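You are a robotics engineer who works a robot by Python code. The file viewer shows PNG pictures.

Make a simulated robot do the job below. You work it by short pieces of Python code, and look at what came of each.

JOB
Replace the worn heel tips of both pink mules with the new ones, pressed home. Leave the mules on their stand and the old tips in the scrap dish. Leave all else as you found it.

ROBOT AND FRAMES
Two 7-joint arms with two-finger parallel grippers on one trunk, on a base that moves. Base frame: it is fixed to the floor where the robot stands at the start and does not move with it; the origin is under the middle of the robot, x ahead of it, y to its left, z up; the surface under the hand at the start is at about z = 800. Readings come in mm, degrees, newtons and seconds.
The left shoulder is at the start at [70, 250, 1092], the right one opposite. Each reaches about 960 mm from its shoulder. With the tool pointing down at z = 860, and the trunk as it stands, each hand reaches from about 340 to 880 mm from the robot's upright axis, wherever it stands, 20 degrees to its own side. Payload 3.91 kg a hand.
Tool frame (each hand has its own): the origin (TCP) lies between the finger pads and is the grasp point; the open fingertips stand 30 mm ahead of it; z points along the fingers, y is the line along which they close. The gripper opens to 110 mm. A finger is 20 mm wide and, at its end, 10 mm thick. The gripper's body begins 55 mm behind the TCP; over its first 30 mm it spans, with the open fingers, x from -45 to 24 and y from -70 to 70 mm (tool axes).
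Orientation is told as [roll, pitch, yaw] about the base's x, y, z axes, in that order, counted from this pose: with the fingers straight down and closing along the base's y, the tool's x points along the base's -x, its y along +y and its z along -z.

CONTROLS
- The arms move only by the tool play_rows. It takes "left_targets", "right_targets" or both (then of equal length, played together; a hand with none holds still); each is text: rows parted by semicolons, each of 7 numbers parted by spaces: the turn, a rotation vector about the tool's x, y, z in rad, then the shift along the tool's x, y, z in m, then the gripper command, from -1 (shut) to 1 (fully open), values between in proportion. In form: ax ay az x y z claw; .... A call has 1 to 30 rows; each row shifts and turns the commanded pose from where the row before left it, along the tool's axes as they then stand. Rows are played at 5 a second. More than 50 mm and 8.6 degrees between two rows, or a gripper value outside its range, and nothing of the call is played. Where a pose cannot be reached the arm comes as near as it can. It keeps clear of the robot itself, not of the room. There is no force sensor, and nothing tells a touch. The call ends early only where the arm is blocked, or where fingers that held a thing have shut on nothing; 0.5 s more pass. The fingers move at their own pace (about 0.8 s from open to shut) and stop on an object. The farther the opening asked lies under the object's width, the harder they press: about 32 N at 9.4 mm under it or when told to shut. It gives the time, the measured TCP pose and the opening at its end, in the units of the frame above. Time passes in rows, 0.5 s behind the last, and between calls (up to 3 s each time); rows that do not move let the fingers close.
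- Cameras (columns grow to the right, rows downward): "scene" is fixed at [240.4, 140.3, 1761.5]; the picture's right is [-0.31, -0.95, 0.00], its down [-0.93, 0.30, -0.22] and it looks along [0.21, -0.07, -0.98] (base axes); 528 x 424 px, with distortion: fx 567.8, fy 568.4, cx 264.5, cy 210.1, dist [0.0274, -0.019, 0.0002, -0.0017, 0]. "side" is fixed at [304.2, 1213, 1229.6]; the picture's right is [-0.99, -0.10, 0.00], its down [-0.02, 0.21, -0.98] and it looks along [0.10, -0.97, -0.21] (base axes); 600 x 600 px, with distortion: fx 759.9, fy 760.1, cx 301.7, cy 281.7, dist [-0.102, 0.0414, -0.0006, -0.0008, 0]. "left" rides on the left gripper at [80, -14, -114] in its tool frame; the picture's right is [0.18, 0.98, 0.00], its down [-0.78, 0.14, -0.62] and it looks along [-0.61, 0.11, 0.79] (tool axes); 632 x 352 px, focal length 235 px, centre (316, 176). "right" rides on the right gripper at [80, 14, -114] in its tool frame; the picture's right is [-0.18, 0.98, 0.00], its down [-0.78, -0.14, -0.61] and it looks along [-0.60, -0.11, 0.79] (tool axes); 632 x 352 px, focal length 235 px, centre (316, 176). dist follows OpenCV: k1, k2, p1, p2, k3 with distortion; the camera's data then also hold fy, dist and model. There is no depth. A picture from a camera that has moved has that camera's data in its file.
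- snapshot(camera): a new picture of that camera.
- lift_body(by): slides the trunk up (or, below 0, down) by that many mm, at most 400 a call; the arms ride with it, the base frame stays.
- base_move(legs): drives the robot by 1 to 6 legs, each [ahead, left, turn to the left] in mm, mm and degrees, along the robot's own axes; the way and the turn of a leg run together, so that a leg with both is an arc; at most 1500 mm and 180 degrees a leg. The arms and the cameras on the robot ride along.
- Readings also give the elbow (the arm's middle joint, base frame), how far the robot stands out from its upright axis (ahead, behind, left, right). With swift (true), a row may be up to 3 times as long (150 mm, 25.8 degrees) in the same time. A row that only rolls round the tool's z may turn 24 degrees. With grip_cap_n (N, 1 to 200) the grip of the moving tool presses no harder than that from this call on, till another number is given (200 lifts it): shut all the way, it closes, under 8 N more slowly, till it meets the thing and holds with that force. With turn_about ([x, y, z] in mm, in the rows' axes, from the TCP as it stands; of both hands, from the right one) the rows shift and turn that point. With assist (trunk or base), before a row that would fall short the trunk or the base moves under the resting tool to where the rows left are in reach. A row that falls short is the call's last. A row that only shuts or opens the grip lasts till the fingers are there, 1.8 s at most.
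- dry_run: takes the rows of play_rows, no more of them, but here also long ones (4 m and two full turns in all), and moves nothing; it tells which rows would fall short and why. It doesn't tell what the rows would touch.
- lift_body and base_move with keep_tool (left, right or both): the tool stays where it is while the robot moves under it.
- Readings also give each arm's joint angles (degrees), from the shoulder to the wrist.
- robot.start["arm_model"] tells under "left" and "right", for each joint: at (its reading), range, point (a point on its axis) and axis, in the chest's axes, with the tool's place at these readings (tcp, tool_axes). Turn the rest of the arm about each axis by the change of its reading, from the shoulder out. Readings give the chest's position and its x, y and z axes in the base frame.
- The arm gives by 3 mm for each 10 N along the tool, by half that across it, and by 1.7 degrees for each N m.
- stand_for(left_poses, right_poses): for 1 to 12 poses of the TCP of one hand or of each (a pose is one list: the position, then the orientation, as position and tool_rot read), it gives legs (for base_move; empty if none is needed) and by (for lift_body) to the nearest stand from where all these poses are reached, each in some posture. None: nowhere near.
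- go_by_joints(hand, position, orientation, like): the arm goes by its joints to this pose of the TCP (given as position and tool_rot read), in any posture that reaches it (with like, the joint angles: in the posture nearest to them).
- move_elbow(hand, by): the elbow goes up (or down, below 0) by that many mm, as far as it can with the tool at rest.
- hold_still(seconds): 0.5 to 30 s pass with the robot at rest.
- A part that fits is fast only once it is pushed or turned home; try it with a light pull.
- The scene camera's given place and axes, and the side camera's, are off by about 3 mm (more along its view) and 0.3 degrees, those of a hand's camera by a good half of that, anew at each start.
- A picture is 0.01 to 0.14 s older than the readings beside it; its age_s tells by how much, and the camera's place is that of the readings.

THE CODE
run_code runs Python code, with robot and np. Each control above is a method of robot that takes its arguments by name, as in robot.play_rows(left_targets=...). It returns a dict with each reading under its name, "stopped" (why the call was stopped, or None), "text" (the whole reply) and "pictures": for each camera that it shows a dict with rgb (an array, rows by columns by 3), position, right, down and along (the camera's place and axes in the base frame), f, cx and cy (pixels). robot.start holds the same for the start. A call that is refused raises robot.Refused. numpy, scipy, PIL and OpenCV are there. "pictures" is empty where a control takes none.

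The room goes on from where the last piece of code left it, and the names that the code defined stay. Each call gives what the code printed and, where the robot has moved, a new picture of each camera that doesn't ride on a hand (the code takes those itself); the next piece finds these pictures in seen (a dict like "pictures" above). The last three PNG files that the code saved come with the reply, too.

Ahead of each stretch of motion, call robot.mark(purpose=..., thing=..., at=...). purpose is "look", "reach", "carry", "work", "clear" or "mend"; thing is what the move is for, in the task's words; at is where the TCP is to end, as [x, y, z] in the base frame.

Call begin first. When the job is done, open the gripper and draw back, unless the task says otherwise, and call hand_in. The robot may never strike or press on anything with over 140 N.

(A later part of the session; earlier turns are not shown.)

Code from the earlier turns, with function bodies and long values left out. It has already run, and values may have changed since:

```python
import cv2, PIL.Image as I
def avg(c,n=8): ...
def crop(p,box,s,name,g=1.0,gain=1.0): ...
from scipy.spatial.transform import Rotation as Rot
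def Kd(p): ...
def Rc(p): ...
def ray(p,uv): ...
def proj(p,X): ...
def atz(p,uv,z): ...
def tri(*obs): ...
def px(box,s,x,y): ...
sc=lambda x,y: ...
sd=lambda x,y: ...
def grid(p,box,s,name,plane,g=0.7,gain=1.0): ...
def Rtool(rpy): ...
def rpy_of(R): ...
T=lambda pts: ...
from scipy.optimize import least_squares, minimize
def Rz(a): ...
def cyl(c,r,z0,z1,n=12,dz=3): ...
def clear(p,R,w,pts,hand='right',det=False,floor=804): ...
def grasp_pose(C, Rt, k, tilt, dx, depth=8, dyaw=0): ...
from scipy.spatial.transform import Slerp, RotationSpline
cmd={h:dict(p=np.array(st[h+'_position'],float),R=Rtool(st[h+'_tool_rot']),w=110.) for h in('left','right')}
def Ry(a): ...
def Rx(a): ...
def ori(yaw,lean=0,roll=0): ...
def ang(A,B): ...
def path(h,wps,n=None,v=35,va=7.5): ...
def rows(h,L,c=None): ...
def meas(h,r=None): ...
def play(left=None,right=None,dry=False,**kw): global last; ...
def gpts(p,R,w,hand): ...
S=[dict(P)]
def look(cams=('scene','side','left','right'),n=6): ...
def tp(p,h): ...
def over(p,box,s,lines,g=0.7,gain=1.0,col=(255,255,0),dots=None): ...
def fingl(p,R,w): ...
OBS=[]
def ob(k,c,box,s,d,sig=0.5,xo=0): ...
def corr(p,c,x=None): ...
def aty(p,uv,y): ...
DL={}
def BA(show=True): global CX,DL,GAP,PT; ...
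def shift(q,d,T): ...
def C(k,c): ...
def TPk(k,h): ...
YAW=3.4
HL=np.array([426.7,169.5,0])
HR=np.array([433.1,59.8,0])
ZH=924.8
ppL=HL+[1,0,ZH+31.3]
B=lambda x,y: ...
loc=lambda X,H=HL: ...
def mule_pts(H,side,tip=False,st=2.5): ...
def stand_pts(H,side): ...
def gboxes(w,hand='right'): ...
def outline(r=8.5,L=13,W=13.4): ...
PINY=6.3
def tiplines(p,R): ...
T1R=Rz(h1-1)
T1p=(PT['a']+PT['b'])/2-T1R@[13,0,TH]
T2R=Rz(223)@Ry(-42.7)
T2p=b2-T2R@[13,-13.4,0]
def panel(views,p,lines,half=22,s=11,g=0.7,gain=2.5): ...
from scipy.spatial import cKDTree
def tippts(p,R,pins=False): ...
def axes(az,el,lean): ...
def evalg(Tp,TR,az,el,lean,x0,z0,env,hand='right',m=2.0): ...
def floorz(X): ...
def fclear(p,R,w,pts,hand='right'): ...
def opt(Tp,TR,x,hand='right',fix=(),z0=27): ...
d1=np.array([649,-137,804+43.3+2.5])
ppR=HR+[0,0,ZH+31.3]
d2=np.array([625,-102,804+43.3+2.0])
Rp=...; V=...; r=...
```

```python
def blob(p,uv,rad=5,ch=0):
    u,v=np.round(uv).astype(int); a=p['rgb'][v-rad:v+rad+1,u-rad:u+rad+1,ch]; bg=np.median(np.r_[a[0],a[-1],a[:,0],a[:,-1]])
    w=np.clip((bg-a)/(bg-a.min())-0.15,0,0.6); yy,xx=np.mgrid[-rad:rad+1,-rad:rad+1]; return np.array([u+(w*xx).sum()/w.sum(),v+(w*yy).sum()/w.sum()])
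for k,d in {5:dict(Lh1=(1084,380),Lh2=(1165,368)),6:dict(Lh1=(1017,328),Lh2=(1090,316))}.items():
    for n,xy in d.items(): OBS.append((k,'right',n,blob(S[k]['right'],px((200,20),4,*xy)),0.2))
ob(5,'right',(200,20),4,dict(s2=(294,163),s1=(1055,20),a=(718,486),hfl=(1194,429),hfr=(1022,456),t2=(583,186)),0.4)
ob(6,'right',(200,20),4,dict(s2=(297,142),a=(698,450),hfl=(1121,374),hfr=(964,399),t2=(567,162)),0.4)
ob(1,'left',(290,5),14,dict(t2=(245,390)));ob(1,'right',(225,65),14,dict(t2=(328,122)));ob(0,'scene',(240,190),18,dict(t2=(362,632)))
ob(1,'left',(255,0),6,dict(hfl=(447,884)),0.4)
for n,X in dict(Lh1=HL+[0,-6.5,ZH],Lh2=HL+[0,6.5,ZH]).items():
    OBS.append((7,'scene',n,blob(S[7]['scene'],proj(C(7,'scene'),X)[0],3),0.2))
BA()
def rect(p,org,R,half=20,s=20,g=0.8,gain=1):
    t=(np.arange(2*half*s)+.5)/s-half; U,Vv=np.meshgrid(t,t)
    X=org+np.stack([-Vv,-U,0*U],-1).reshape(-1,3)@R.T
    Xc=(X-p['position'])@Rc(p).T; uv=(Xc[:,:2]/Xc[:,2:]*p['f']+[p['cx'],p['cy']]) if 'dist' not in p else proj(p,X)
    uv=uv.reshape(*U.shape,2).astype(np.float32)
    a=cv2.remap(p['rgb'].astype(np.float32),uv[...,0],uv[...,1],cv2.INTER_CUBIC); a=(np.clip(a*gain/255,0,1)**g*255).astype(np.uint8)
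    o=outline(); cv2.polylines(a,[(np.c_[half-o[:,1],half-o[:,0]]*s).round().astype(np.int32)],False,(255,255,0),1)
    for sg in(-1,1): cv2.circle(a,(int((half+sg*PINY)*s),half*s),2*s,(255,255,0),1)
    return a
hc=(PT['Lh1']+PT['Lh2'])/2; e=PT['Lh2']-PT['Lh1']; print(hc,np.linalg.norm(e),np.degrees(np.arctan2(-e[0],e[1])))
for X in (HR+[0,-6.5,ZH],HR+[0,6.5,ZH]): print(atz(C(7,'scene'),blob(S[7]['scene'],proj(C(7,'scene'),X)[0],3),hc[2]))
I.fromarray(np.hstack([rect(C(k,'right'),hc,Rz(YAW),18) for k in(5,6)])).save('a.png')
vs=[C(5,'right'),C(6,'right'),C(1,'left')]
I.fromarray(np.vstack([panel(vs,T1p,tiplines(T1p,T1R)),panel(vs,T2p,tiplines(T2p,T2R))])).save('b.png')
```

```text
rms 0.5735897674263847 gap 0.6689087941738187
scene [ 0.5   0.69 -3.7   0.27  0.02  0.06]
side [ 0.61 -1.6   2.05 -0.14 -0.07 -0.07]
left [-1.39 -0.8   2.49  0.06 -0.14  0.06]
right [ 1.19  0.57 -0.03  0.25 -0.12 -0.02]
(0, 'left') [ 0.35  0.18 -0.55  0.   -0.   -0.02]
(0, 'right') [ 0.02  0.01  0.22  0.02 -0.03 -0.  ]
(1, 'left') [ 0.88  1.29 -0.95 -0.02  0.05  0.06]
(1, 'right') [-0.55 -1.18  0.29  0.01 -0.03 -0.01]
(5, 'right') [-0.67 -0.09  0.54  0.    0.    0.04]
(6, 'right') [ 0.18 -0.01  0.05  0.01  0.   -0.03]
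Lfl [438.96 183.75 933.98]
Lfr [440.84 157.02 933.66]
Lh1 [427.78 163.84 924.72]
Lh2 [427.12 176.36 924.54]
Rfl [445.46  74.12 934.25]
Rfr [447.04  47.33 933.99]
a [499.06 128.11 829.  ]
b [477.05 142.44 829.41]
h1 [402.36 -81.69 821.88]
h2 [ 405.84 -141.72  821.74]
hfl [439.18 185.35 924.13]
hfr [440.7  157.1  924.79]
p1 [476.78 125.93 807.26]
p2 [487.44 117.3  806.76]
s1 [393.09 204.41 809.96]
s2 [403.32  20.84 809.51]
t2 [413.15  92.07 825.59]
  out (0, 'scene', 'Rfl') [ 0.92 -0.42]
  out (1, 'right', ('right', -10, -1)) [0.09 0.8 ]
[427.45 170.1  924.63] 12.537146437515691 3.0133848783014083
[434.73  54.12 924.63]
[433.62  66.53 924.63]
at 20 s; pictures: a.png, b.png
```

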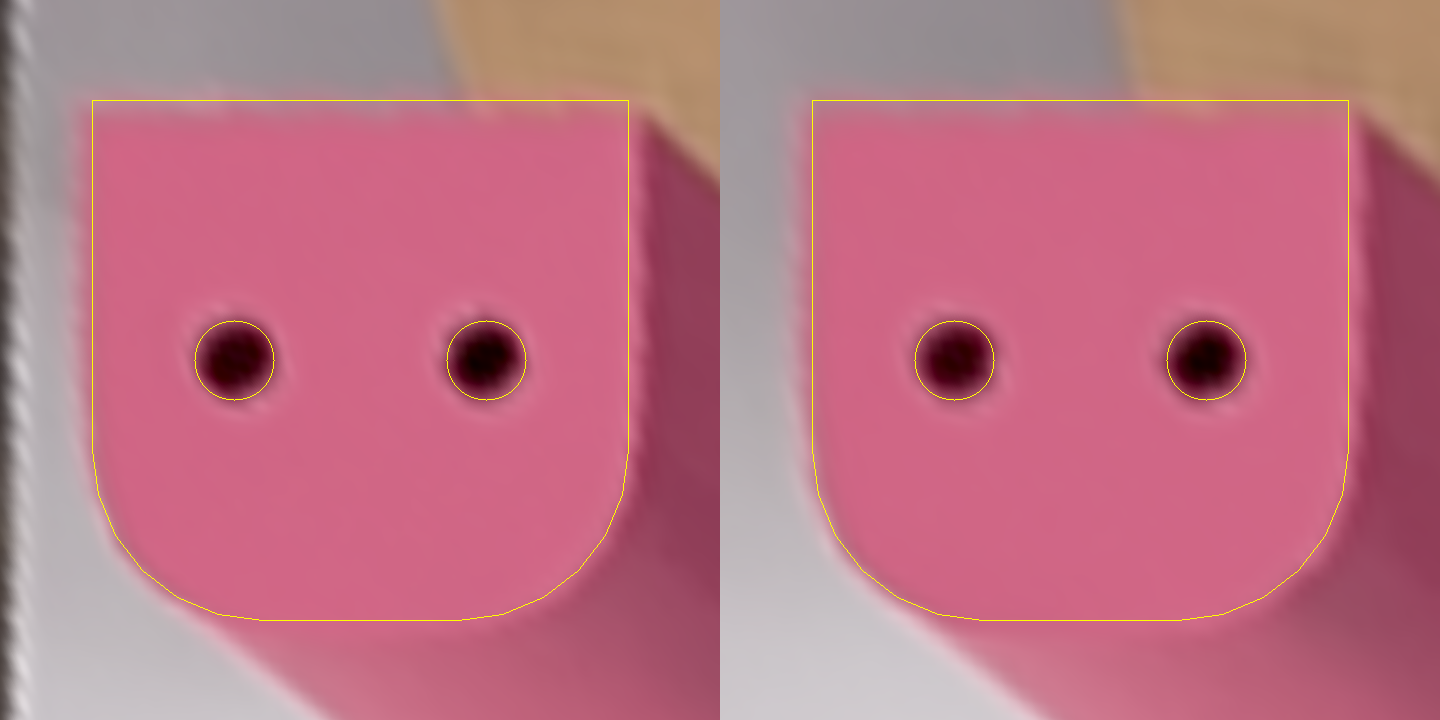

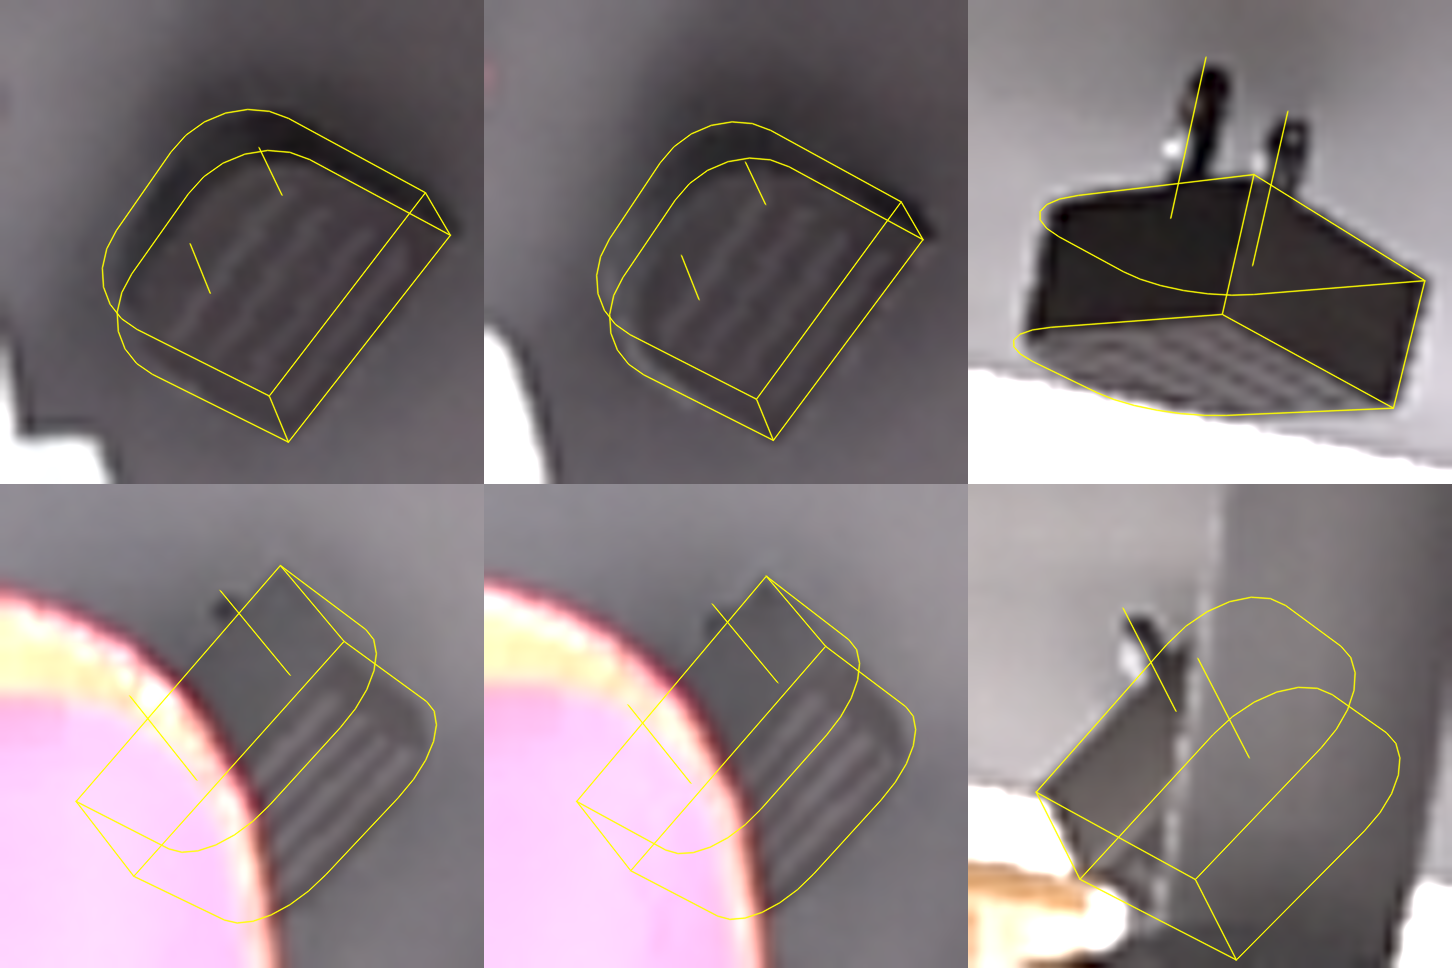

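```python
TF,TB,TW=12.4,13.,13.8; PINL=11.7; PINY=6.25; TH=10.
def outline(r=9.5):
    o=[[TF,-TW],[TF,TW]]
    for t in np.linspace(0,np.pi/2,7): o.append([-TB+r-r*np.sin(t),TW-r+r*np.cos(t)])
    for t in np.linspace(np.pi/2,np.pi,7): o.append([-TB+r-r*np.sin(t),-TW+r+r*np.cos(t)])
    return np.array(o+[[TF,-TW]])
def tiplines(p,R):
    o=outline(); L=[np.c_[o,np.zeros(len(o))],np.c_[o,np.full(len(o),TH)]]
    for s in(-1,1): L+=[np.array([[0,s*PINY,0],[0,s*PINY,-PINL]]),np.array([[TF,s*TW,0],[TF,s*TW,TH]])]
    return [l@R.T+p for l in L]
YAW=3.3; ZH=924.6
HL=np.array([427.45,170.1,0]); HR=np.array([433.9,60.3,0])
ML,MR=mule_pts(HL-[.4,0,0],1),mule_pts(HR-[.4,0,0],-1); MLt,MRt=mule_pts(HL-[.4,0,0],1,True),mule_pts(HR-[.4,0,0],-1,True)
ST=np.vstack([stand_pts(HL-[.4,0,0],1),stand_pts(HR-[.4,0,0],-1)]); ENV=np.vstack([ML,MR,ST]); E=ENV[ENV[:,0]<590]
T1R=Rz(56); T1p=np.array([481.2,125.0,819.1])
for az in(4,7,10):
  for el in(15,16.5,18):
    b=max((evalg(T1p,T1R,az,el,ln,x0,26,E,m=3.5)[0],ln,x0) for ln in np.arange(-9,0,1.) for x0 in(0,2,4)); print(az,el,np.array(b))
c,g1,G1,w1=evalg(T1p,T1R,7,17,-5,2,26,ENV,m=3.5); print(c,g1,rpy_of(G1),w1)
LH=gpts(cmd['left']['p'],cmd['left']['R'],58,'left')
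for s in range(0,131,10): print(s,clear(g1-s*G1[:,2],G1,w1,ENV,det=True),fclear(g1-s*G1[:,2],G1,w1,LH))
```

```text
4 15 [-0.07 -1.    2.  ]
4 16.5 [ 1.85 -1.    0.  ]
4 18 [ 3.31 -2.    0.  ]
7 15 [ 0.24 -1.    0.  ]
7 16.5 [ 2.09 -3.    0.  ]
7 18 [ 3.83 -4.    0.  ]
10 15 [ 0.31 -2.    0.  ]
10 16.5 [ 2.36 -4.    0.  ]
10 18 [ 3.58 -7.    2.  ]
2.0789413452148438 [475.2  124.54 849.53] [ 17.06  -4.78 -84.47] 42.02537629069119
0 (np.float64(2.1), array([524., 156., 919.]), 6, np.float64(6.9)) (np.float64(7.888609321931476), np.float64(3.402879603055453))
10 (np.float64(5.3), array([438., 139., 871.]), 1, np.float64(16.4)) (np.float64(17.02607289341426), np.float64(12.92953687955844))
20 (np.float64(5.3), array([438., 139., 871.]), 1, np.float64(26.0)) (25, np.float64(22.45619415606143))
30 (np.float64(5.3), array([438., 139., 871.]), 1, np.float64(35.5)) (25, np.float64(31.982851432564303))
40 (np.float64(5.8), array([438., 139., 871.]), 0, np.float64(45.0)) (25, np.float64(41.50950870906729))
50 (np.float64(5.8), array([438., 139., 871.]), 0, np.float64(54.5)) (25, np.float64(51.03616598557028))
60 (np.float64(5.8), array([438., 139., 871.]), 0, np.float64(64.1)) (25, np.float64(60.562823262073266))
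70 (np.float64(9.6), array([438., 139., 871.]), 0, np.float64(73.6)) (25, np.float64(70.08948053857625))
80 (np.float64(14.0), array([496., 149., 897.]), 3, np.float64(83.1)) (25, np.float64(79.61613781507924))
90 (np.float64(19.7), array([428., 157., 925.]), 1, np.float64(92.6)) (25, np.float64(89.14279509158212))
100 (np.float64(20.2), array([428., 157., 925.]), 0, np.float64(102.2)) (25, np.float64(98.6694523680851))
110 (np.float64(20.2), array([428., 157., 925.]), 0, np.float64(111.7)) (25, np.float64(108.19610964458809))
120 (np.float64(20.3), array([428., 157., 925.]), 0, np.float64(121.2)) (25, np.float64(117.72276692109108))
130 (np.float64(23.2), array([423., 157., 925.]), 0, np.float64(130.7)) (25, np.float64(127.24942419759407))
at 20 s; pictures: none, as the robot has not moved
```

```python
c,g1,G1,w1=evalg(T1p,T1R,7,18,-4,0,27,ENV,m=3.5); print(c,g1,w1)
z1=G1[:,2]
cmd_save=dict(cmd['right']); cmd['right']['w']=37
Rp=path('right',[(d2+[0,0,50],ori(YAW-6),38),([560,-20,1000],Slerp([0,1],Rot.from_matrix([ori(YAW),G1]))(0.45).as_matrix(),40),(g1-150*z1+[10,-12,0],Slerp([0,1],Rot.from_matrix([ori(YAW),G1]))(0.95).as_matrix(),42),(g1-110*z1,G1,42)],v=38,va=8)
Rp=Rp[:-1]+[(g1-s*z1,G1,42) for s in(98,80,62,46,33,25,22)]
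for p,R,w in Rp: print(p,np.round(fclear(p,R,w,ENV),1),np.round(fclear(p,R,w,LH),1)[0])
cmd['right']=cmd_save
r=play(right=Rp,dry=True)
```

```text
4.289011984258847 [474.29 126.05 850.23] 42.01565396650479
[ 625.  -102.   864.9] [25.  33.4] 25.0
[ 625.   -102.    896.24] [25.  64.7] 25.0
[621.67 -97.7  922.82] [25.  90.6] 25.0
[611.34 -84.4  949.73] [ 25.  116.6] 25.0
[596.41 -65.35 973.76] [ 25.  139.8] 25.0
[579.38 -43.88 991.56] [ 25.  156.7] 25.0
[562.73 -23.3  999.79] [ 25.  164.1] 25.0
[545.22  -3.57 999.93] [ 25.  163.4] 25.0
[522.58  19.29 999.61] [ 25.  157.7] 25.0
[497.71  43.68 998.98] [ 25.  155.1] 25.0
[473.69  67.84 997.96] [ 25.  153.4] 25.0
[453.6   90.   996.48] [ 25.  151.3] 25.0
[440.5  108.4  994.47] [ 25.  148.7] 25.0
[437.18 121.33 989.75] [ 25.  143.6] 25.0
[438.4  127.41 966.13] [ 23.7 119.8] 25.0
[443.48 129.15 943.21] [20.2 96.9] 25.0
[449.14 128.58 926.13] [15.5 79.8] 25.0
[454.8  128.01 909.06] [ 4.8 62.7] 25.0
[459.83 127.51 893.88] [ 4.8 47.5] 25.0
[463.92 127.09 881.54] [ 4.3 35.2] 25.0
[466.43 126.84 873.95] [ 4.3 27.6] 25.0
[467.38 126.75 871.11] [ 4.3 24.7] 25.0
22 rows; every row is in reach
at 20 s; pictures: scene, side
```

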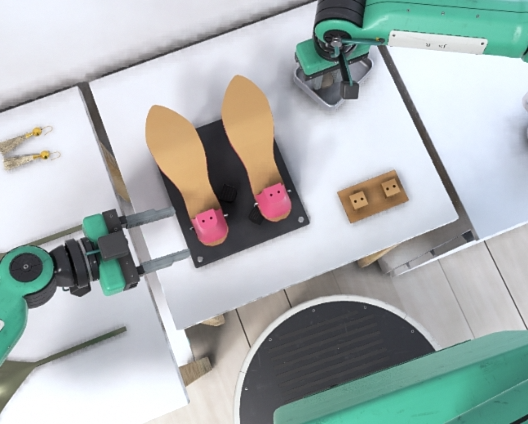

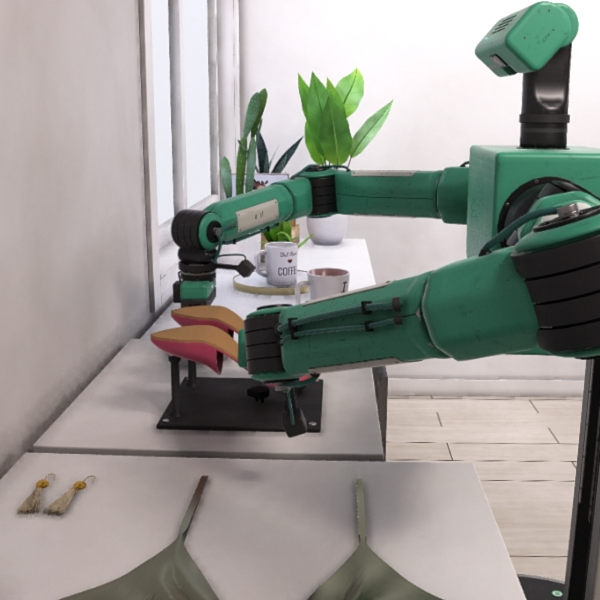

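```python
robot.mark(purpose='clear',thing='old heel tip in the scrap dish',at=d2.tolist())
r=play(right=[(d2,ori(YAW),37)])
robot.mark(purpose='reach',thing='new heel tip',at=g1.tolist())
r=play(right=Rp)
V=look()
k=len(S)-1
I.fromarray(over(C(k,'right'),(100,0,560,260),3,tiplines(T1p,T1R)+tiplines(HL+[0,0,ZH],Rz(YAW))[:1]+tiplines(HR+[0,0,ZH],Rz(YAW))[:1])).save('a.png')
I.fromarray(over(C(k,'left'),(270,0,490,200),5,fingl(*tp(S[k]['right'],'right'),42))).save('b.png')
print(tp(S[k]['right'],'right')[0],cmd['right']['p'])
```

```text
t 20.7 rows 1 stopped: None
  left [422.4 241.1 925.8] [0.1, -70.0, -86.9] w 58.0 err [ 0.1  0.4 -0.7] [ 0.  -0.  -0.1] elbow [144.3, 644.5, 1117.3] q [-58.7, 98.9, 38.9, 125.2, 163.1, -40.6, -96.5]
  right [ 627.4 -101.7  849.6] [-0.2, 0.0, 3.2] w 36.8 err [2.4 0.3 0.3] [-0.2 -0.  -0.1] elbow [434.7, -416.9, 1082.2] q [88.7, 27.7, -95.4, 89.7, -91.4, 84.0, -121.1]
t 25.4 rows 22 stopped: None
  left [422.4 241.2 925.8] [0.1, -70.0, -86.9] w 58.0 err [ 0.1  0.5 -0.7] [ 0.  -0.  -0.1] elbow [143.0, 644.4, 1118.5] q [-58.8, 99.1, 38.9, 125.2, 163.2, -40.4, -96.6]
  right [466.5 127.  871.5] [17.9, -3.8, -84.3] w 42.7 err [-0.9  0.3  0.4] [-0.   0.1 -0.1] elbow [467.5, -228.4, 1132.7] q [96.4, -0.6, -101.2, 103.6, -104.0, 84.0, 9.6]
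look 8
[468.22 126.06 871.49] [467.38 126.75 871.11]
at 25 s; pictures: scene, side, a.png, b.png
```

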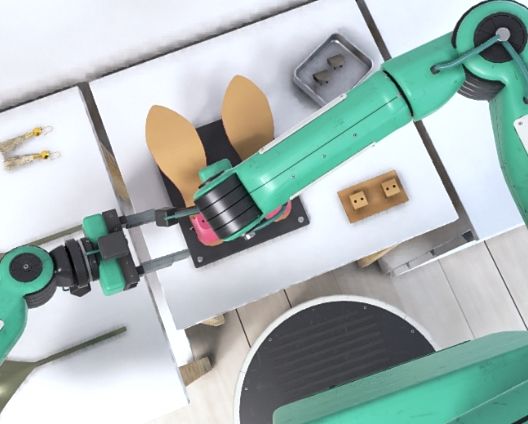

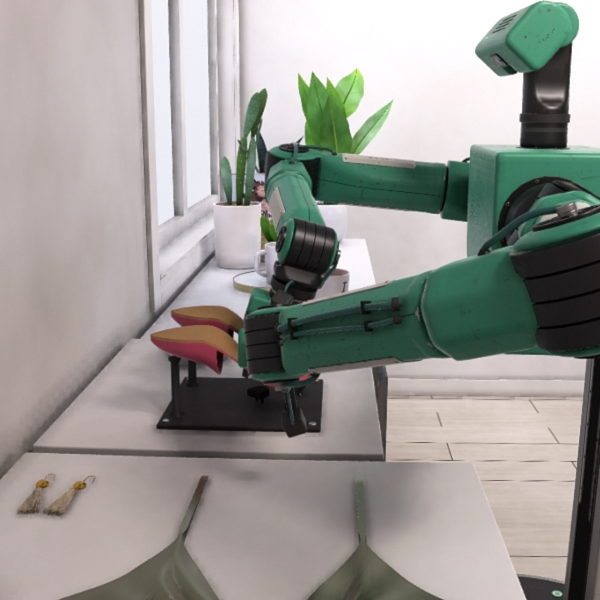

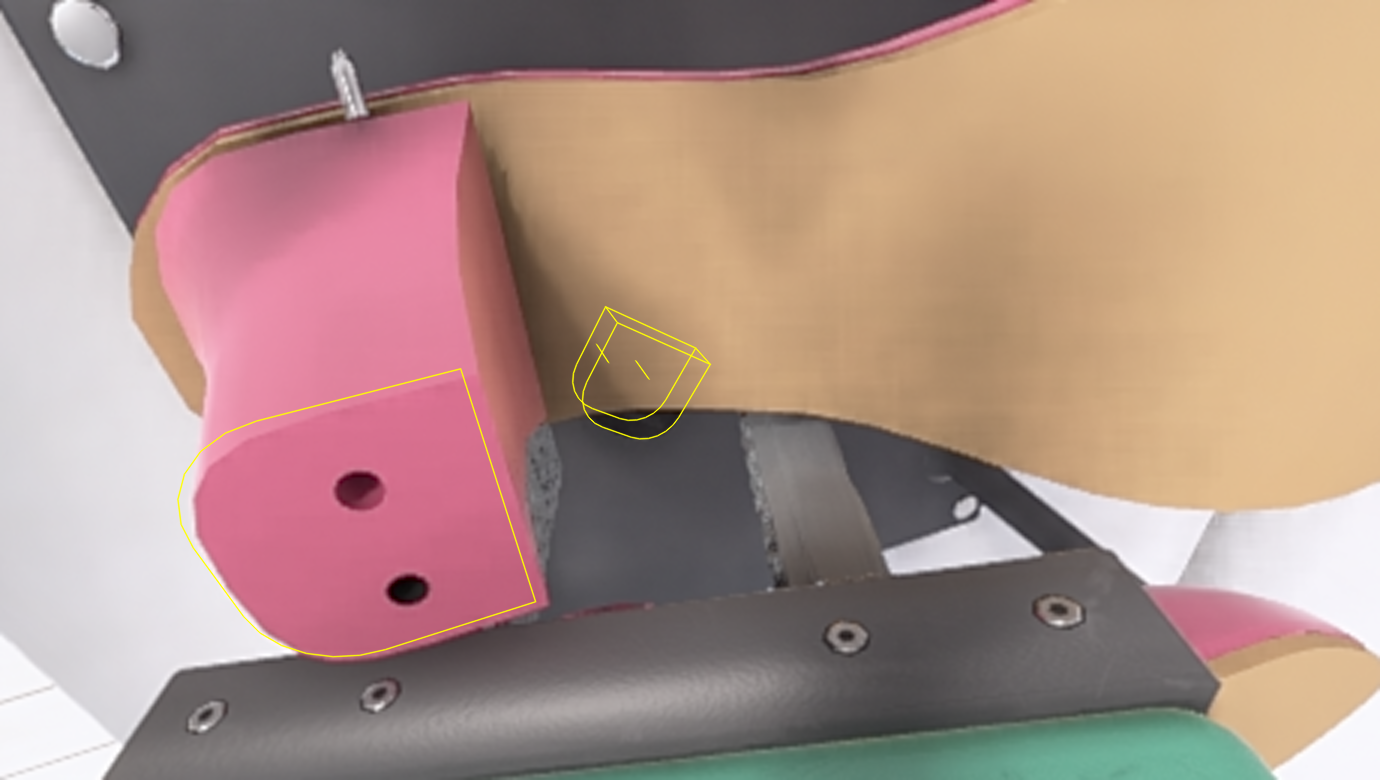

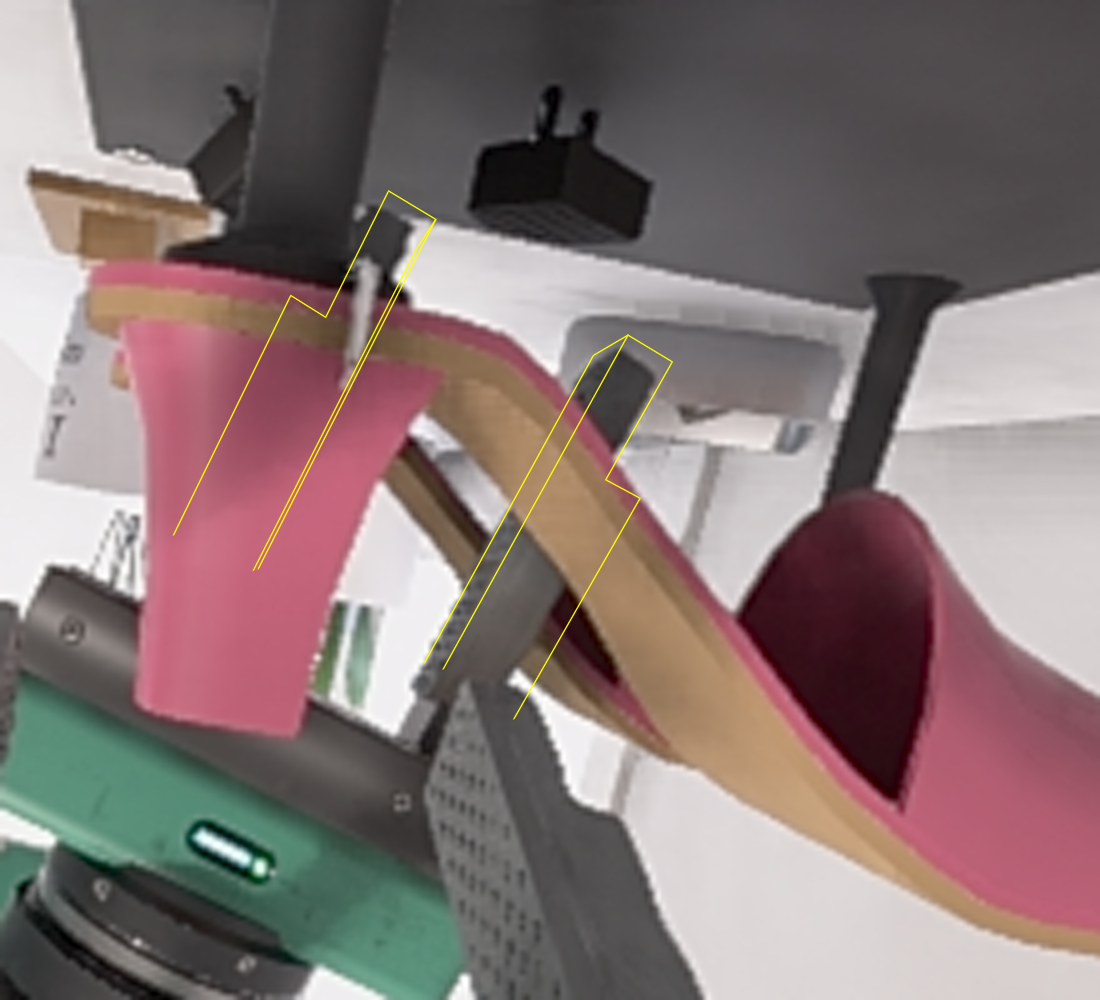

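```python
def locate(k,h,obs,extra=(),sp=1.2,sr=0.15):
    # obs: (X,uv,sig) seen by this hand's camera ; extra: (camera, tool point, uv, sig)
    q0=corr(S[k][h],h); T=tp(S[k][h],h)
    def f(d):
        q=shift(q0,d,T); r=[(proj(q,X)[0]-uv)/sg for X,uv,sg in obs]
        R=Rot.from_rotvec(np.radians(d[3:])).as_matrix()@T[1]
        r+=[(proj(c,T[0]+d[:3]+R@np.array(x))[0]-uv)/sg for c,x,uv,sg in extra]
        return np.r_[np.concatenate(r),d[:3]/sp,d[3:]/sr]
    s=least_squares(f,np.zeros(6)); DL[k,h]=s.x; print('locate',k,h,s.x,'res',s.fun[:-6].round(1)); return TPk(k,h)
def track(pa,pb,uv,rad=9,sr=4):
    g=lambda p:p['rgb'].astype(np.float32)
    t=cv2.getRectSubPix(g(pa),(2*rad+1,2*rad+1),tuple(map(float,uv)))
    def f(d):
        b=cv2.getRectSubPix(g(pb),(2*rad+1,2*rad+1),tuple(map(float,uv+d))); a=t-t.mean((0,1)); b=b-b.mean((0,1)); return -(a*b).sum()/np.sqrt((a*a).sum()*(b*b).sum())
    d=min((np.array([i,j],float) for i in range(-sr,sr+1) for j in range(-sr,sr+1)),key=f)
    s=minimize(f,d,method='Nelder-Mead',options=dict(initial_simplex=d+np.array([[0,0],[.5,0],[0,.5]]),xatol=.01)); return s.x,-s.fun
for uv in [(290,55),(520,140),(440,100),(450,58),(610,22),(395,40)]: print(uv,track(S[1]['left'],S[8]['left'],np.array(uv,float)))
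q=S[8]['right']; B=lambda x,y:px((100,0),3,x,y)
pR,RR=locate(8,'right',[(PT['Lh2'],B(359.5,490),1),(PT['Lh1'],B(407.5,589),1),(PT['s1'],B(86,32),0.7),(HL+Rz(YAW)@[12.4,-14,ZH],B(549,605),1.5)])
print(pR,cmd['right']['p'])
cl=dict(C(1,'left')); cl['rgb']=S[8]['left']['rgb']
I.fromarray(over(cl,(325,5,425,105),10,fingl(pR,RR,42.7+1.3)+tiplines(T1p,T1R))).save('b.png')
```

```text
(290, 55) (array([-0.15,  0.09]), np.float64(0.9952371120452881))
(520, 140) (array([-0.58, -0.06]), np.float64(0.9973383545875549))
(440, 100) (array([-0.32,  0.09]), np.float64(0.9898045659065247))
(450, 58) (array([-0.34, -0.02]), np.float64(0.9907101392745972))
(610, 22) (array([-0.54,  0.13]), np.float64(0.9936939477920532))
(395, 40) (array([-0.37,  0.12]), np.float64(0.9925623536109924))
locate 8 right [-1.03  0.72  0.04 -0.   -0.14 -0.04] res [-0.4 -0.4 -0.1  0.8  0.8 -0.5 -0.4 -0.1]
[467.19 126.79 871.53] [467.38 126.75 871.11]
at 25 s; pictures: b.png
```

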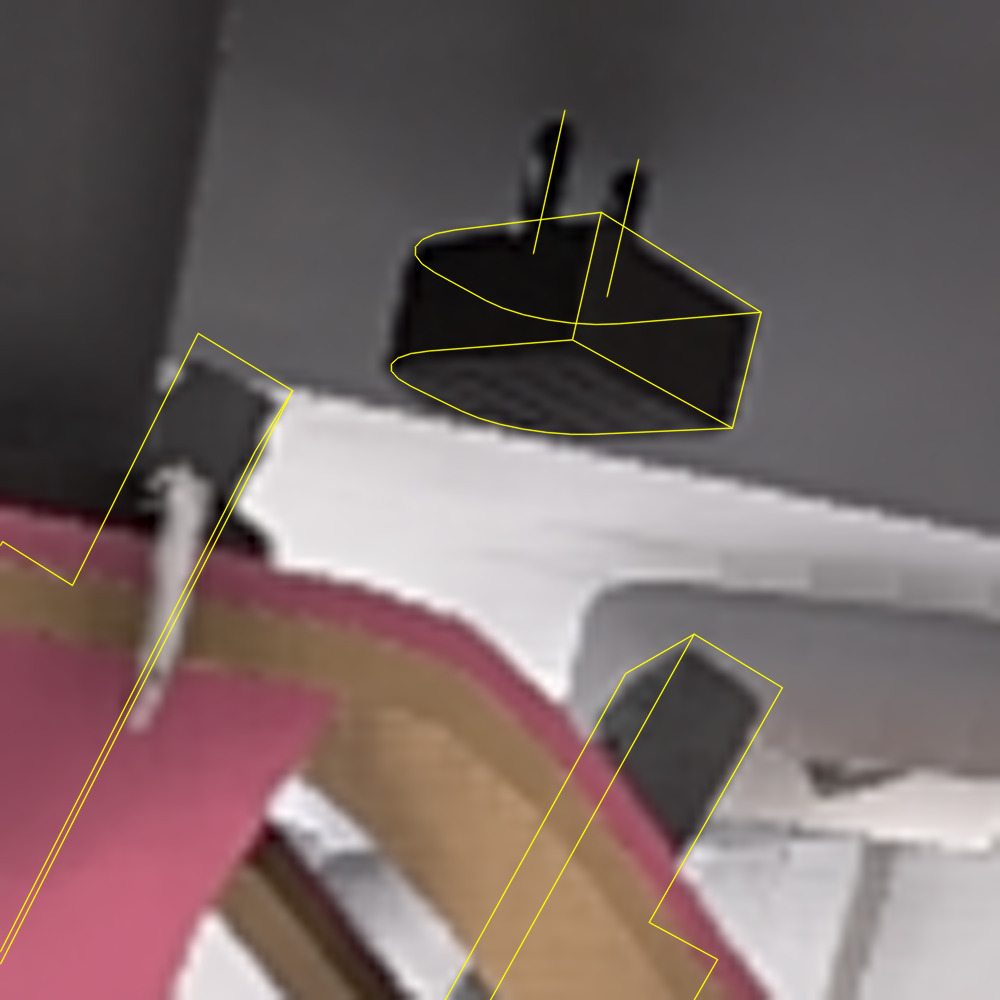

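```python
r=play(right=[(g1-s*z1,G1,w) for s,w in((14,42),(6,42),(1,42),(-1,42))])
V=look(('left','right'))
k=len(S)-1
REFL=[(290,55),(520,140),(440,100),(450,58),(610,22)]
def CL(k,ref=1,pts=REFL):
    d=np.mean([track(S[ref]['left'],S[k]['left'],np.array(uv,float))[0] for uv in pts],0); print('left shift',d)
    q=dict(C(ref,'left')); q['rgb']=S[k]['left']['rgb']; q['cx']+=d[0]; q['cy']+=d[1]; return q
cl=CL(k)
a=over(cl,(340,0,420,80),9,fingl(cmd['right']['p'],G1,42.7+1.3)+tiplines(T1p,T1R),gain=1.5); b=crop(cl,(340,0,420,80),9,None,0.7,1.8)
I.fromarray(np.hstack([a,b])).save('b.png')
crop(V['right'],(0,0,632,352),2,'a.png',0.8)
```

```text
t 26.6 rows 4 stopped: None
  left [422.4 241.1 925.8] [0.1, -70.0, -86.9] w 58.0 err [ 0.1  0.4 -0.7] [ 0.  -0.  -0.1] elbow [143.0, 644.4, 1118.5] q [-58.8, 99.1, 38.9, 125.2, 163.2, -40.4, -96.6]
  right [473.7 126.7 848.9] [17.9, -3.8, -84.3] w 42.7 err [-0.9  0.7 -0.4] [-0.   0.1 -0.1] elbow [470.6, -225.3, 1122.6] q [94.6, -0.8, -103.0, 102.3, -106.0, 82.4, 9.3]
look 9
left shift [-0.33  0.09]
at 27 s; pictures: scene, side, b.png, a.png
```

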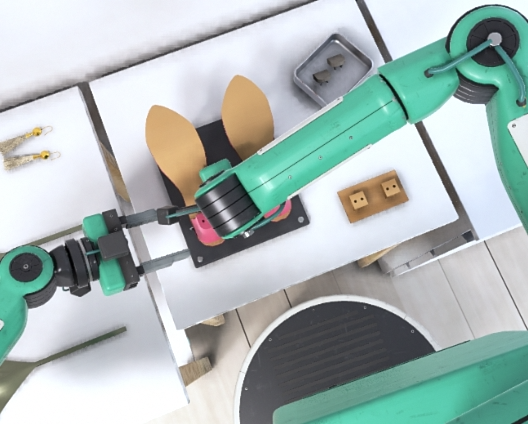

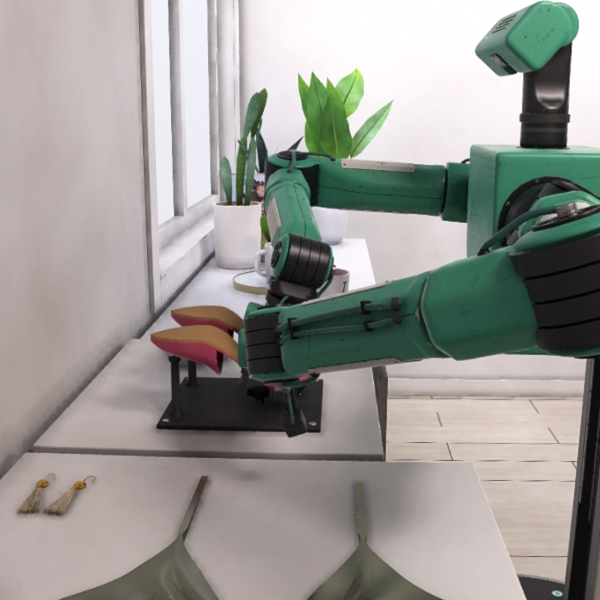

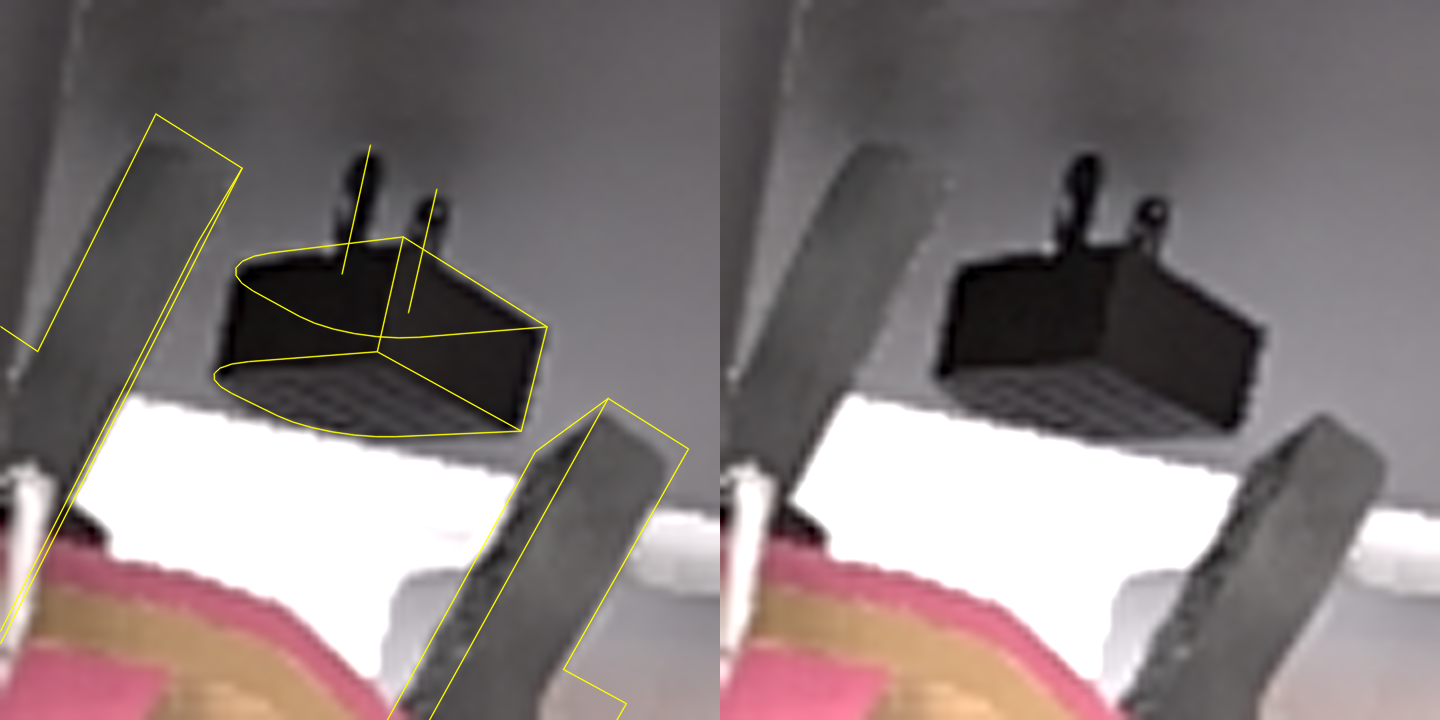

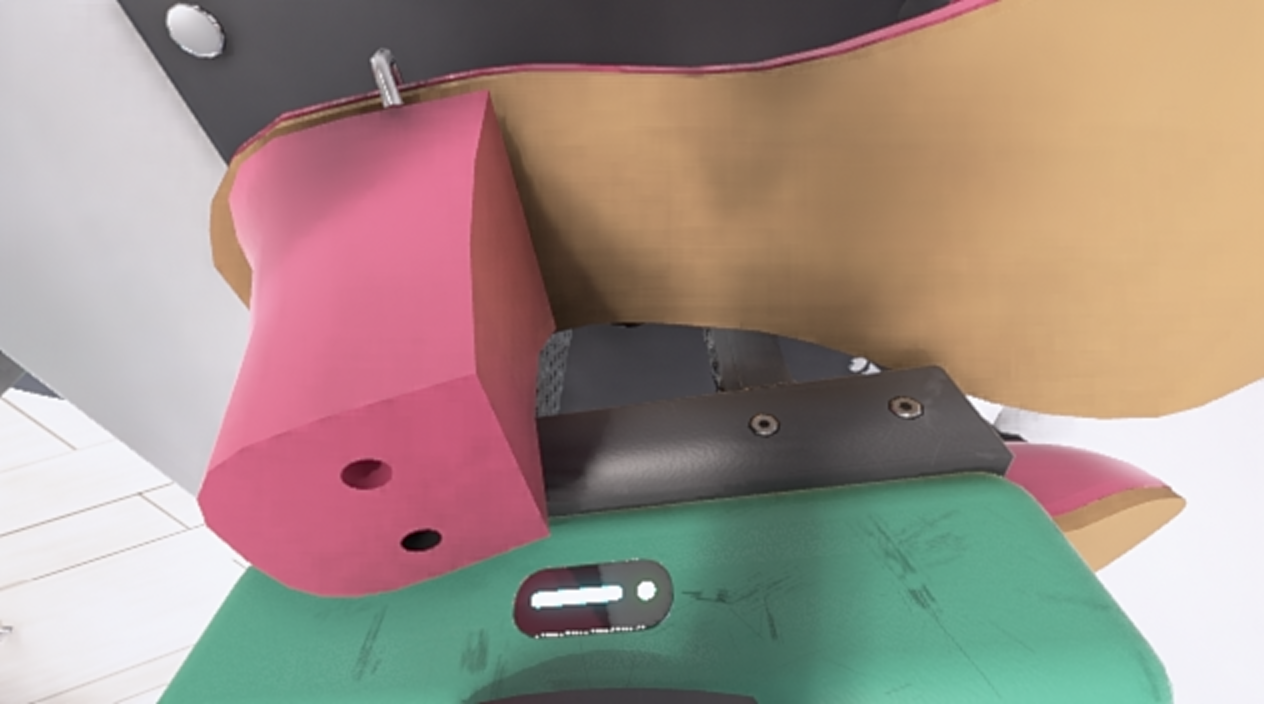

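```python
g1b=g1+1.6*z1
r=play(right=[(g1b,G1,38),(g1b,G1,0)],grip_cap_n=12)
V=look(('left','right'))
k=len(S)-1; cl=CL(k)
a=over(cl,(340,0,420,80),9,tiplines(T1p,T1R),gain=1.5); b=crop(cl,(340,0,420,80),9,None,0.7,1.8)
I.fromarray(np.hstack([a,b])).save('b.png')
```

```text
t 28.1 rows 2 stopped: None
  left [422.3 241.2 925.8] [0.1, -70.0, -86.9] w 58.0 err [ 0.   0.5 -0.7] [ 0.  -0.  -0.1] elbow [143.0, 644.4, 1118.5] q [-58.8, 99.1, 38.9, 125.2, 163.2, -40.4, -96.6]
  right [474.4 126.7 849.2] [18.1, -3.7, -84.2] w 34.3 err [-0.4  0.7  0.5] [ 0.1 -0.   0. ] elbow [470.7, -226.2, 1118.7] q [94.5, -0.7, -103.1, 102.4, -106.3, 82.3, 9.4]
look 10
left shift [-0.5  0.1]
at 28 s; pictures: scene, side, b.png
```

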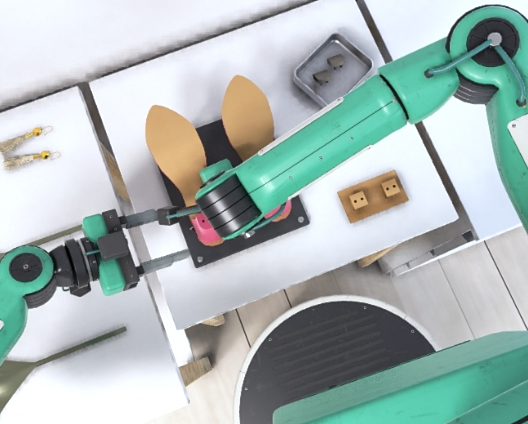

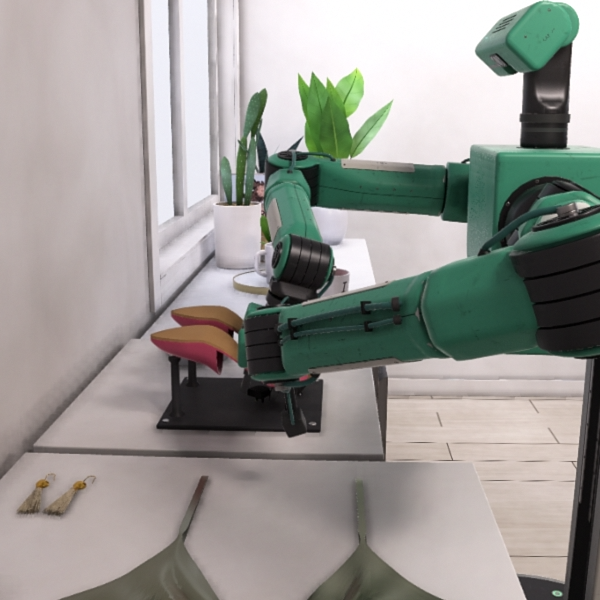

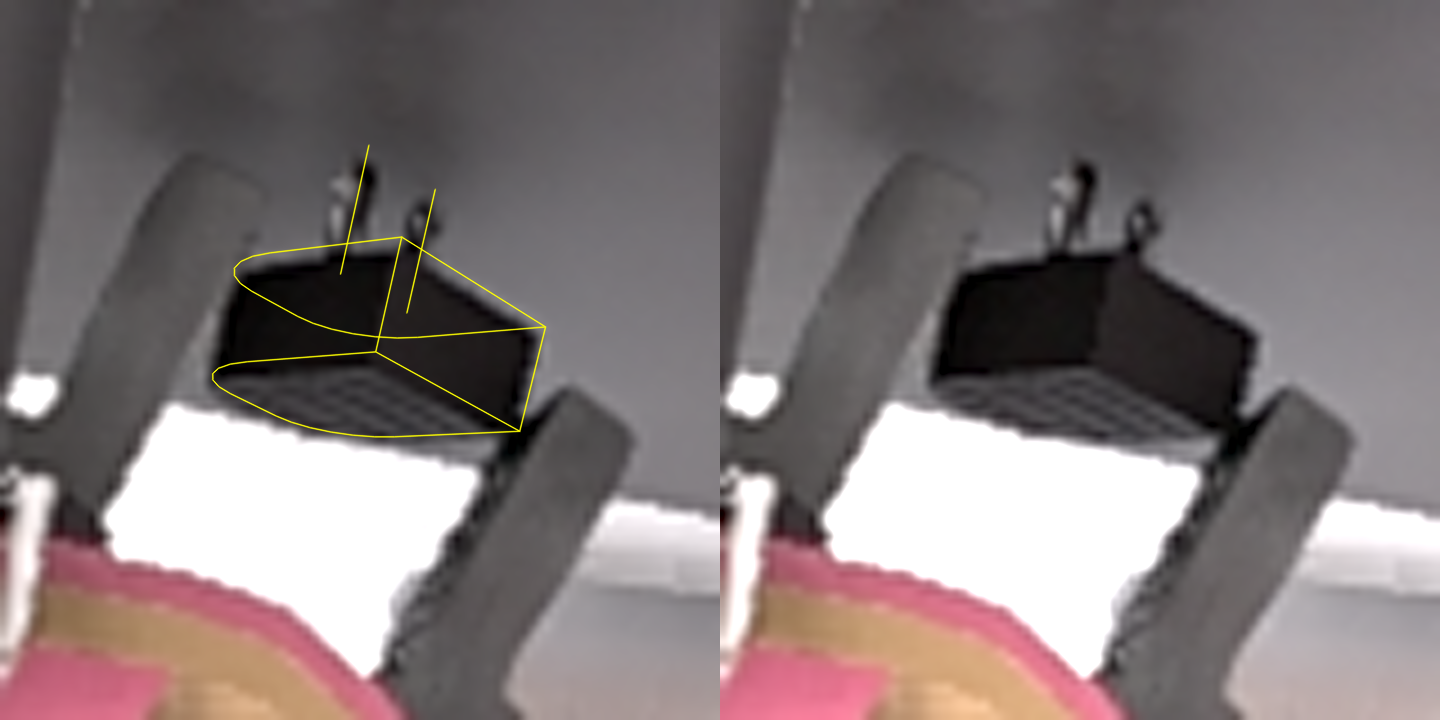

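```python
hp=G1.T@(T1p+[-.5,0,.7]-g1b); hR=G1.T@T1R   # tip in the commanded tool frame
def tool_for(Tp,TR):
    R=TR@hR.T; return Tp-R@hp,R
pa,Ra=tool_for(HL+[0,0,ZH+PINL+7],Rz(YAW)); print(pa,rpy_of(Ra))
sl=lambda A,B,t:Slerp([0,1],Rot.from_matrix([A,B]))(t).as_matrix()
Rp=[(g1-s*z1,G1,0) for s in(5,18,38,62)]
sv=dict(cmd['right']); cmd['right']=dict(p=Rp[-1][0],R=G1,w=0)
Rp+=path('right',[(g1-95*z1,G1,0),(np.array([438,138,972.]),sl(G1,Ra,.45),0),(pa+[1,-3,10],sl(G1,Ra,.92),0),(pa,Ra,0)],v=28,va=7.5,n=11); cmd['right']=sv
tree=cKDTree(ENV); ok=True
for p,R,w in Rp:
    c=(fclear(p,R,35,ENV)[0],fclear(p,R,35,LH)[0],tree.query(tippts(p+R@hp,R@hR,True))[0].min()); print(p,np.round(c,1)); ok&=min(c)>3
d=robot.dry_run(right_targets=rows('right',Rp)); print(d['text'])
if ok and d.get('every row is in reach') is not None or 'every row is in reach' in d['text'] and ok:
    robot.mark(purpose='carry',thing='new heel tip to the left mule\'s heel',at=pa.tolist())
    r=play(right=Rp)
    V=look(); k=len(S)-1; cl=CL(k)
    Tl=tiplines(pa+Ra@hp,Ra@hR)
    I.fromarray(np.hstack([over(cl,(275,120,355,200),9,Tl),crop(cl,(275,120,355,200),9,None,0.7,1.3)])).save('b.png')
    q=C(k,'right'); I.fromarray(np.hstack([over(q,(265,80,365,180),7,Tl+tiplines(HL+[0,0,ZH],Rz(YAW))[:1]),crop(q,(265,80,365,180),7,None,0.6,1.3)])).save('a.png')
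```

```text
[424.67 175.4  972.22] [  18.04   -3.8  -136.94]
[472.72 126.21 854.98] [ 4.3 15.7 28.8]
[468.63 126.62 867.31] [ 4.3 25.  16.3]
[462.34 127.25 886.29] [ 4.8 25.   2. ]
[454.8  128.01 909.06] [ 4.8 25.  10.2]
[450.59 128.24 921.17] [13.3 25.  11.7]
[444.13 129.16 941.61] [19.8 25.  11.4]
[441.86 130.69 953.51] [17.3 25.  11. ]
[440.46 132.97 962.72] [13.8 25.  13. ]
[439.07 136.   969.38] [11.2 25.  17.4]
[436.81 140.42 973.84] [11.5 25.  15.7]
[433.38 149.38 977.61] [15.2 25.  12.8]
[429.62 160.44 980.54] [18.3 25.  15.3]
[426.46 170.03 982.09] [19.8 25.  16.5]
[425.08 174.14 978.23] [17.3 25.  13.4]
[424.67 175.4  972.22] [12.  25.   8.8]
every row is in reach
at 28 s; pictures: scene, side
```

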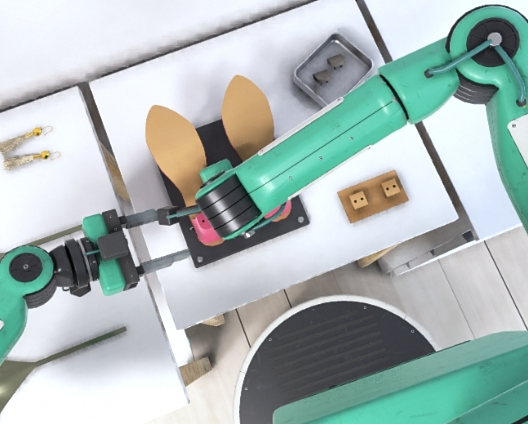

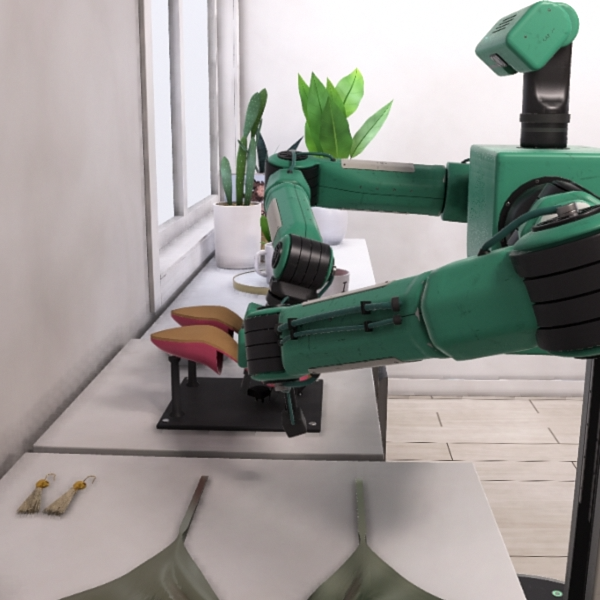

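```python
Rp=[(g1-s*z1+[0,dy,0],G1,0) for s,dy in((5,-1),(18,-5.5),(38,-8),(62,-8))]
sv=dict(cmd['right']); cmd['right']=dict(p=Rp[-1][0],R=G1,w=0)
Rp+=path('right',[(g1-95*z1+[0,-5,0],G1,0),(np.array([438,136,974.]),sl(G1,Ra,.45),0),(pa+[1,-3,10],sl(G1,Ra,.92),0),(pa,Ra,0)],v=28,va=7.5,n=11); cmd['right']=sv
def fine(h,L,n=4):
    o=[];a=(cmd[h]['p'],cmd[h]['R'],cmd[h]['w'])
    for b in L:
        o+=[(a[0]+(b[0]-a[0])*t,sl(a[1],b[1],t),a[2]+(b[2]-a[2])*t) for t in np.arange(1,n+1)/n]; a=b
    return o
c=np.array([(fclear(p,R,35,ENV)[0],fclear(p,R,35,LH)[0],tree.query(tippts(p+R@hp,R@hR,True))[0].min()) for p,R,w in fine('right',Rp)]); print(c.reshape(-1,4,3).min(1))
if c.min()>3:
    robot.mark(purpose='carry',thing='new heel tip to the left mule\'s heel',at=pa.tolist())
    r=play(right=Rp)
    V=look(); k=len(S)-1; cl=CL(k)
    Tl=tiplines(pa+Ra@hp,Ra@hR)
    I.fromarray(np.hstack([over(cl,(275,120,355,200),9,Tl),crop(cl,(275,120,355,200),9,None,0.7,1.3)])).save('b.png')
    q=C(k,'right'); I.fromarray(np.hstack([over(q,(265,80,365,180),7,Tl+tiplines(HL+[0,0,ZH],Rz(YAW))[:1]),crop(q,(265,80,365,180),7,None,0.6,1.3)])).save('a.png')
```

```text
[[ 4.08 11.13 29.1 ]
 [ 1.49 19.47 18.06]
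 [ 1.08 25.    9.62]
 [12.74 25.    9.33]
 [12.96 25.   16.29]
 [21.27 25.   15.97]
 [20.91 25.   14.27]
 [16.92 25.   14.03]
 [14.49 25.   16.9 ]
 [13.35 25.   17.94]
 [13.65 25.   14.07]
 [16.92 25.   13.9 ]
 [18.69 25.   15.98]
 [17.32 25.   13.44]
 [12.03 25.    8.82]]
at 28 s; pictures: none, as the robot has not moved
```

```python
for s in range(0,70,5):
    res=[]
    for dx in(-3,0,3,6,9):
        for dy in np.arange(-8,2,1.):
            p=g1-s*z1+[dx,dy,0]; a=fclear(p,G1,35,E[::2])[0]; b=tree.query(tippts(p+G1@hp,G1@hR,True))[0].min(); res.append((min(a,b),dx,dy,a,b))
    print(s,np.array(max(res)),np.array(max(x for x in res if x[1]==0)))
```

```text
0 [ 4.41 -3.   -1.    4.41 32.81] [ 4.3   0.    0.    4.3  33.65]
5 [ 4.99 -3.   -1.    4.99 27.93] [ 4.91  0.   -1.    4.91 29.1 ]
10 [ 5.35  9.    0.    5.35 27.75] [ 5.29  0.   -1.    5.29 24.25]
15 [ 5.65 -3.   -2.    5.65 18.51] [ 5.29  0.   -1.    5.29 19.41]
20 [ 5.99 -3.   -2.    5.99 13.67] [ 5.84  0.   -2.    5.84 14.85]
25 [ 6.29  0.   -2.    6.29 10.16] [ 6.29  0.   -2.    6.29 10.16]
30 [ 7.54  3.   -3.    7.54  7.95] [ 6.59  0.   -3.    6.59  6.72]
35 [ 9.62  6.   -7.    9.62 10.07] [ 7.45  0.   -6.    7.45  8.14]
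40 [10.88  9.   -8.   13.62 10.88] [ 9.91  0.   -8.   11.57  9.91]
45 [10.51  9.   -8.   14.93 10.51] [ 9.57  0.   -8.   12.74  9.57]
50 [10.21  9.   -8.   14.93 10.21] [ 9.33  0.   -8.   12.74  9.33]
55 [10.24 -3.   -8.   12.44 10.24] [10.08  0.   -8.   12.74 10.08]
60 [12.74  0.   -8.   12.74 12.9 ] [12.74  0.   -8.   12.74 12.9 ]
65 [13.79  6.   -8.   13.79 14.85] [13.14  0.   -8.   13.14 16.47]
at 28 s; pictures: none, as the robot has not moved
```

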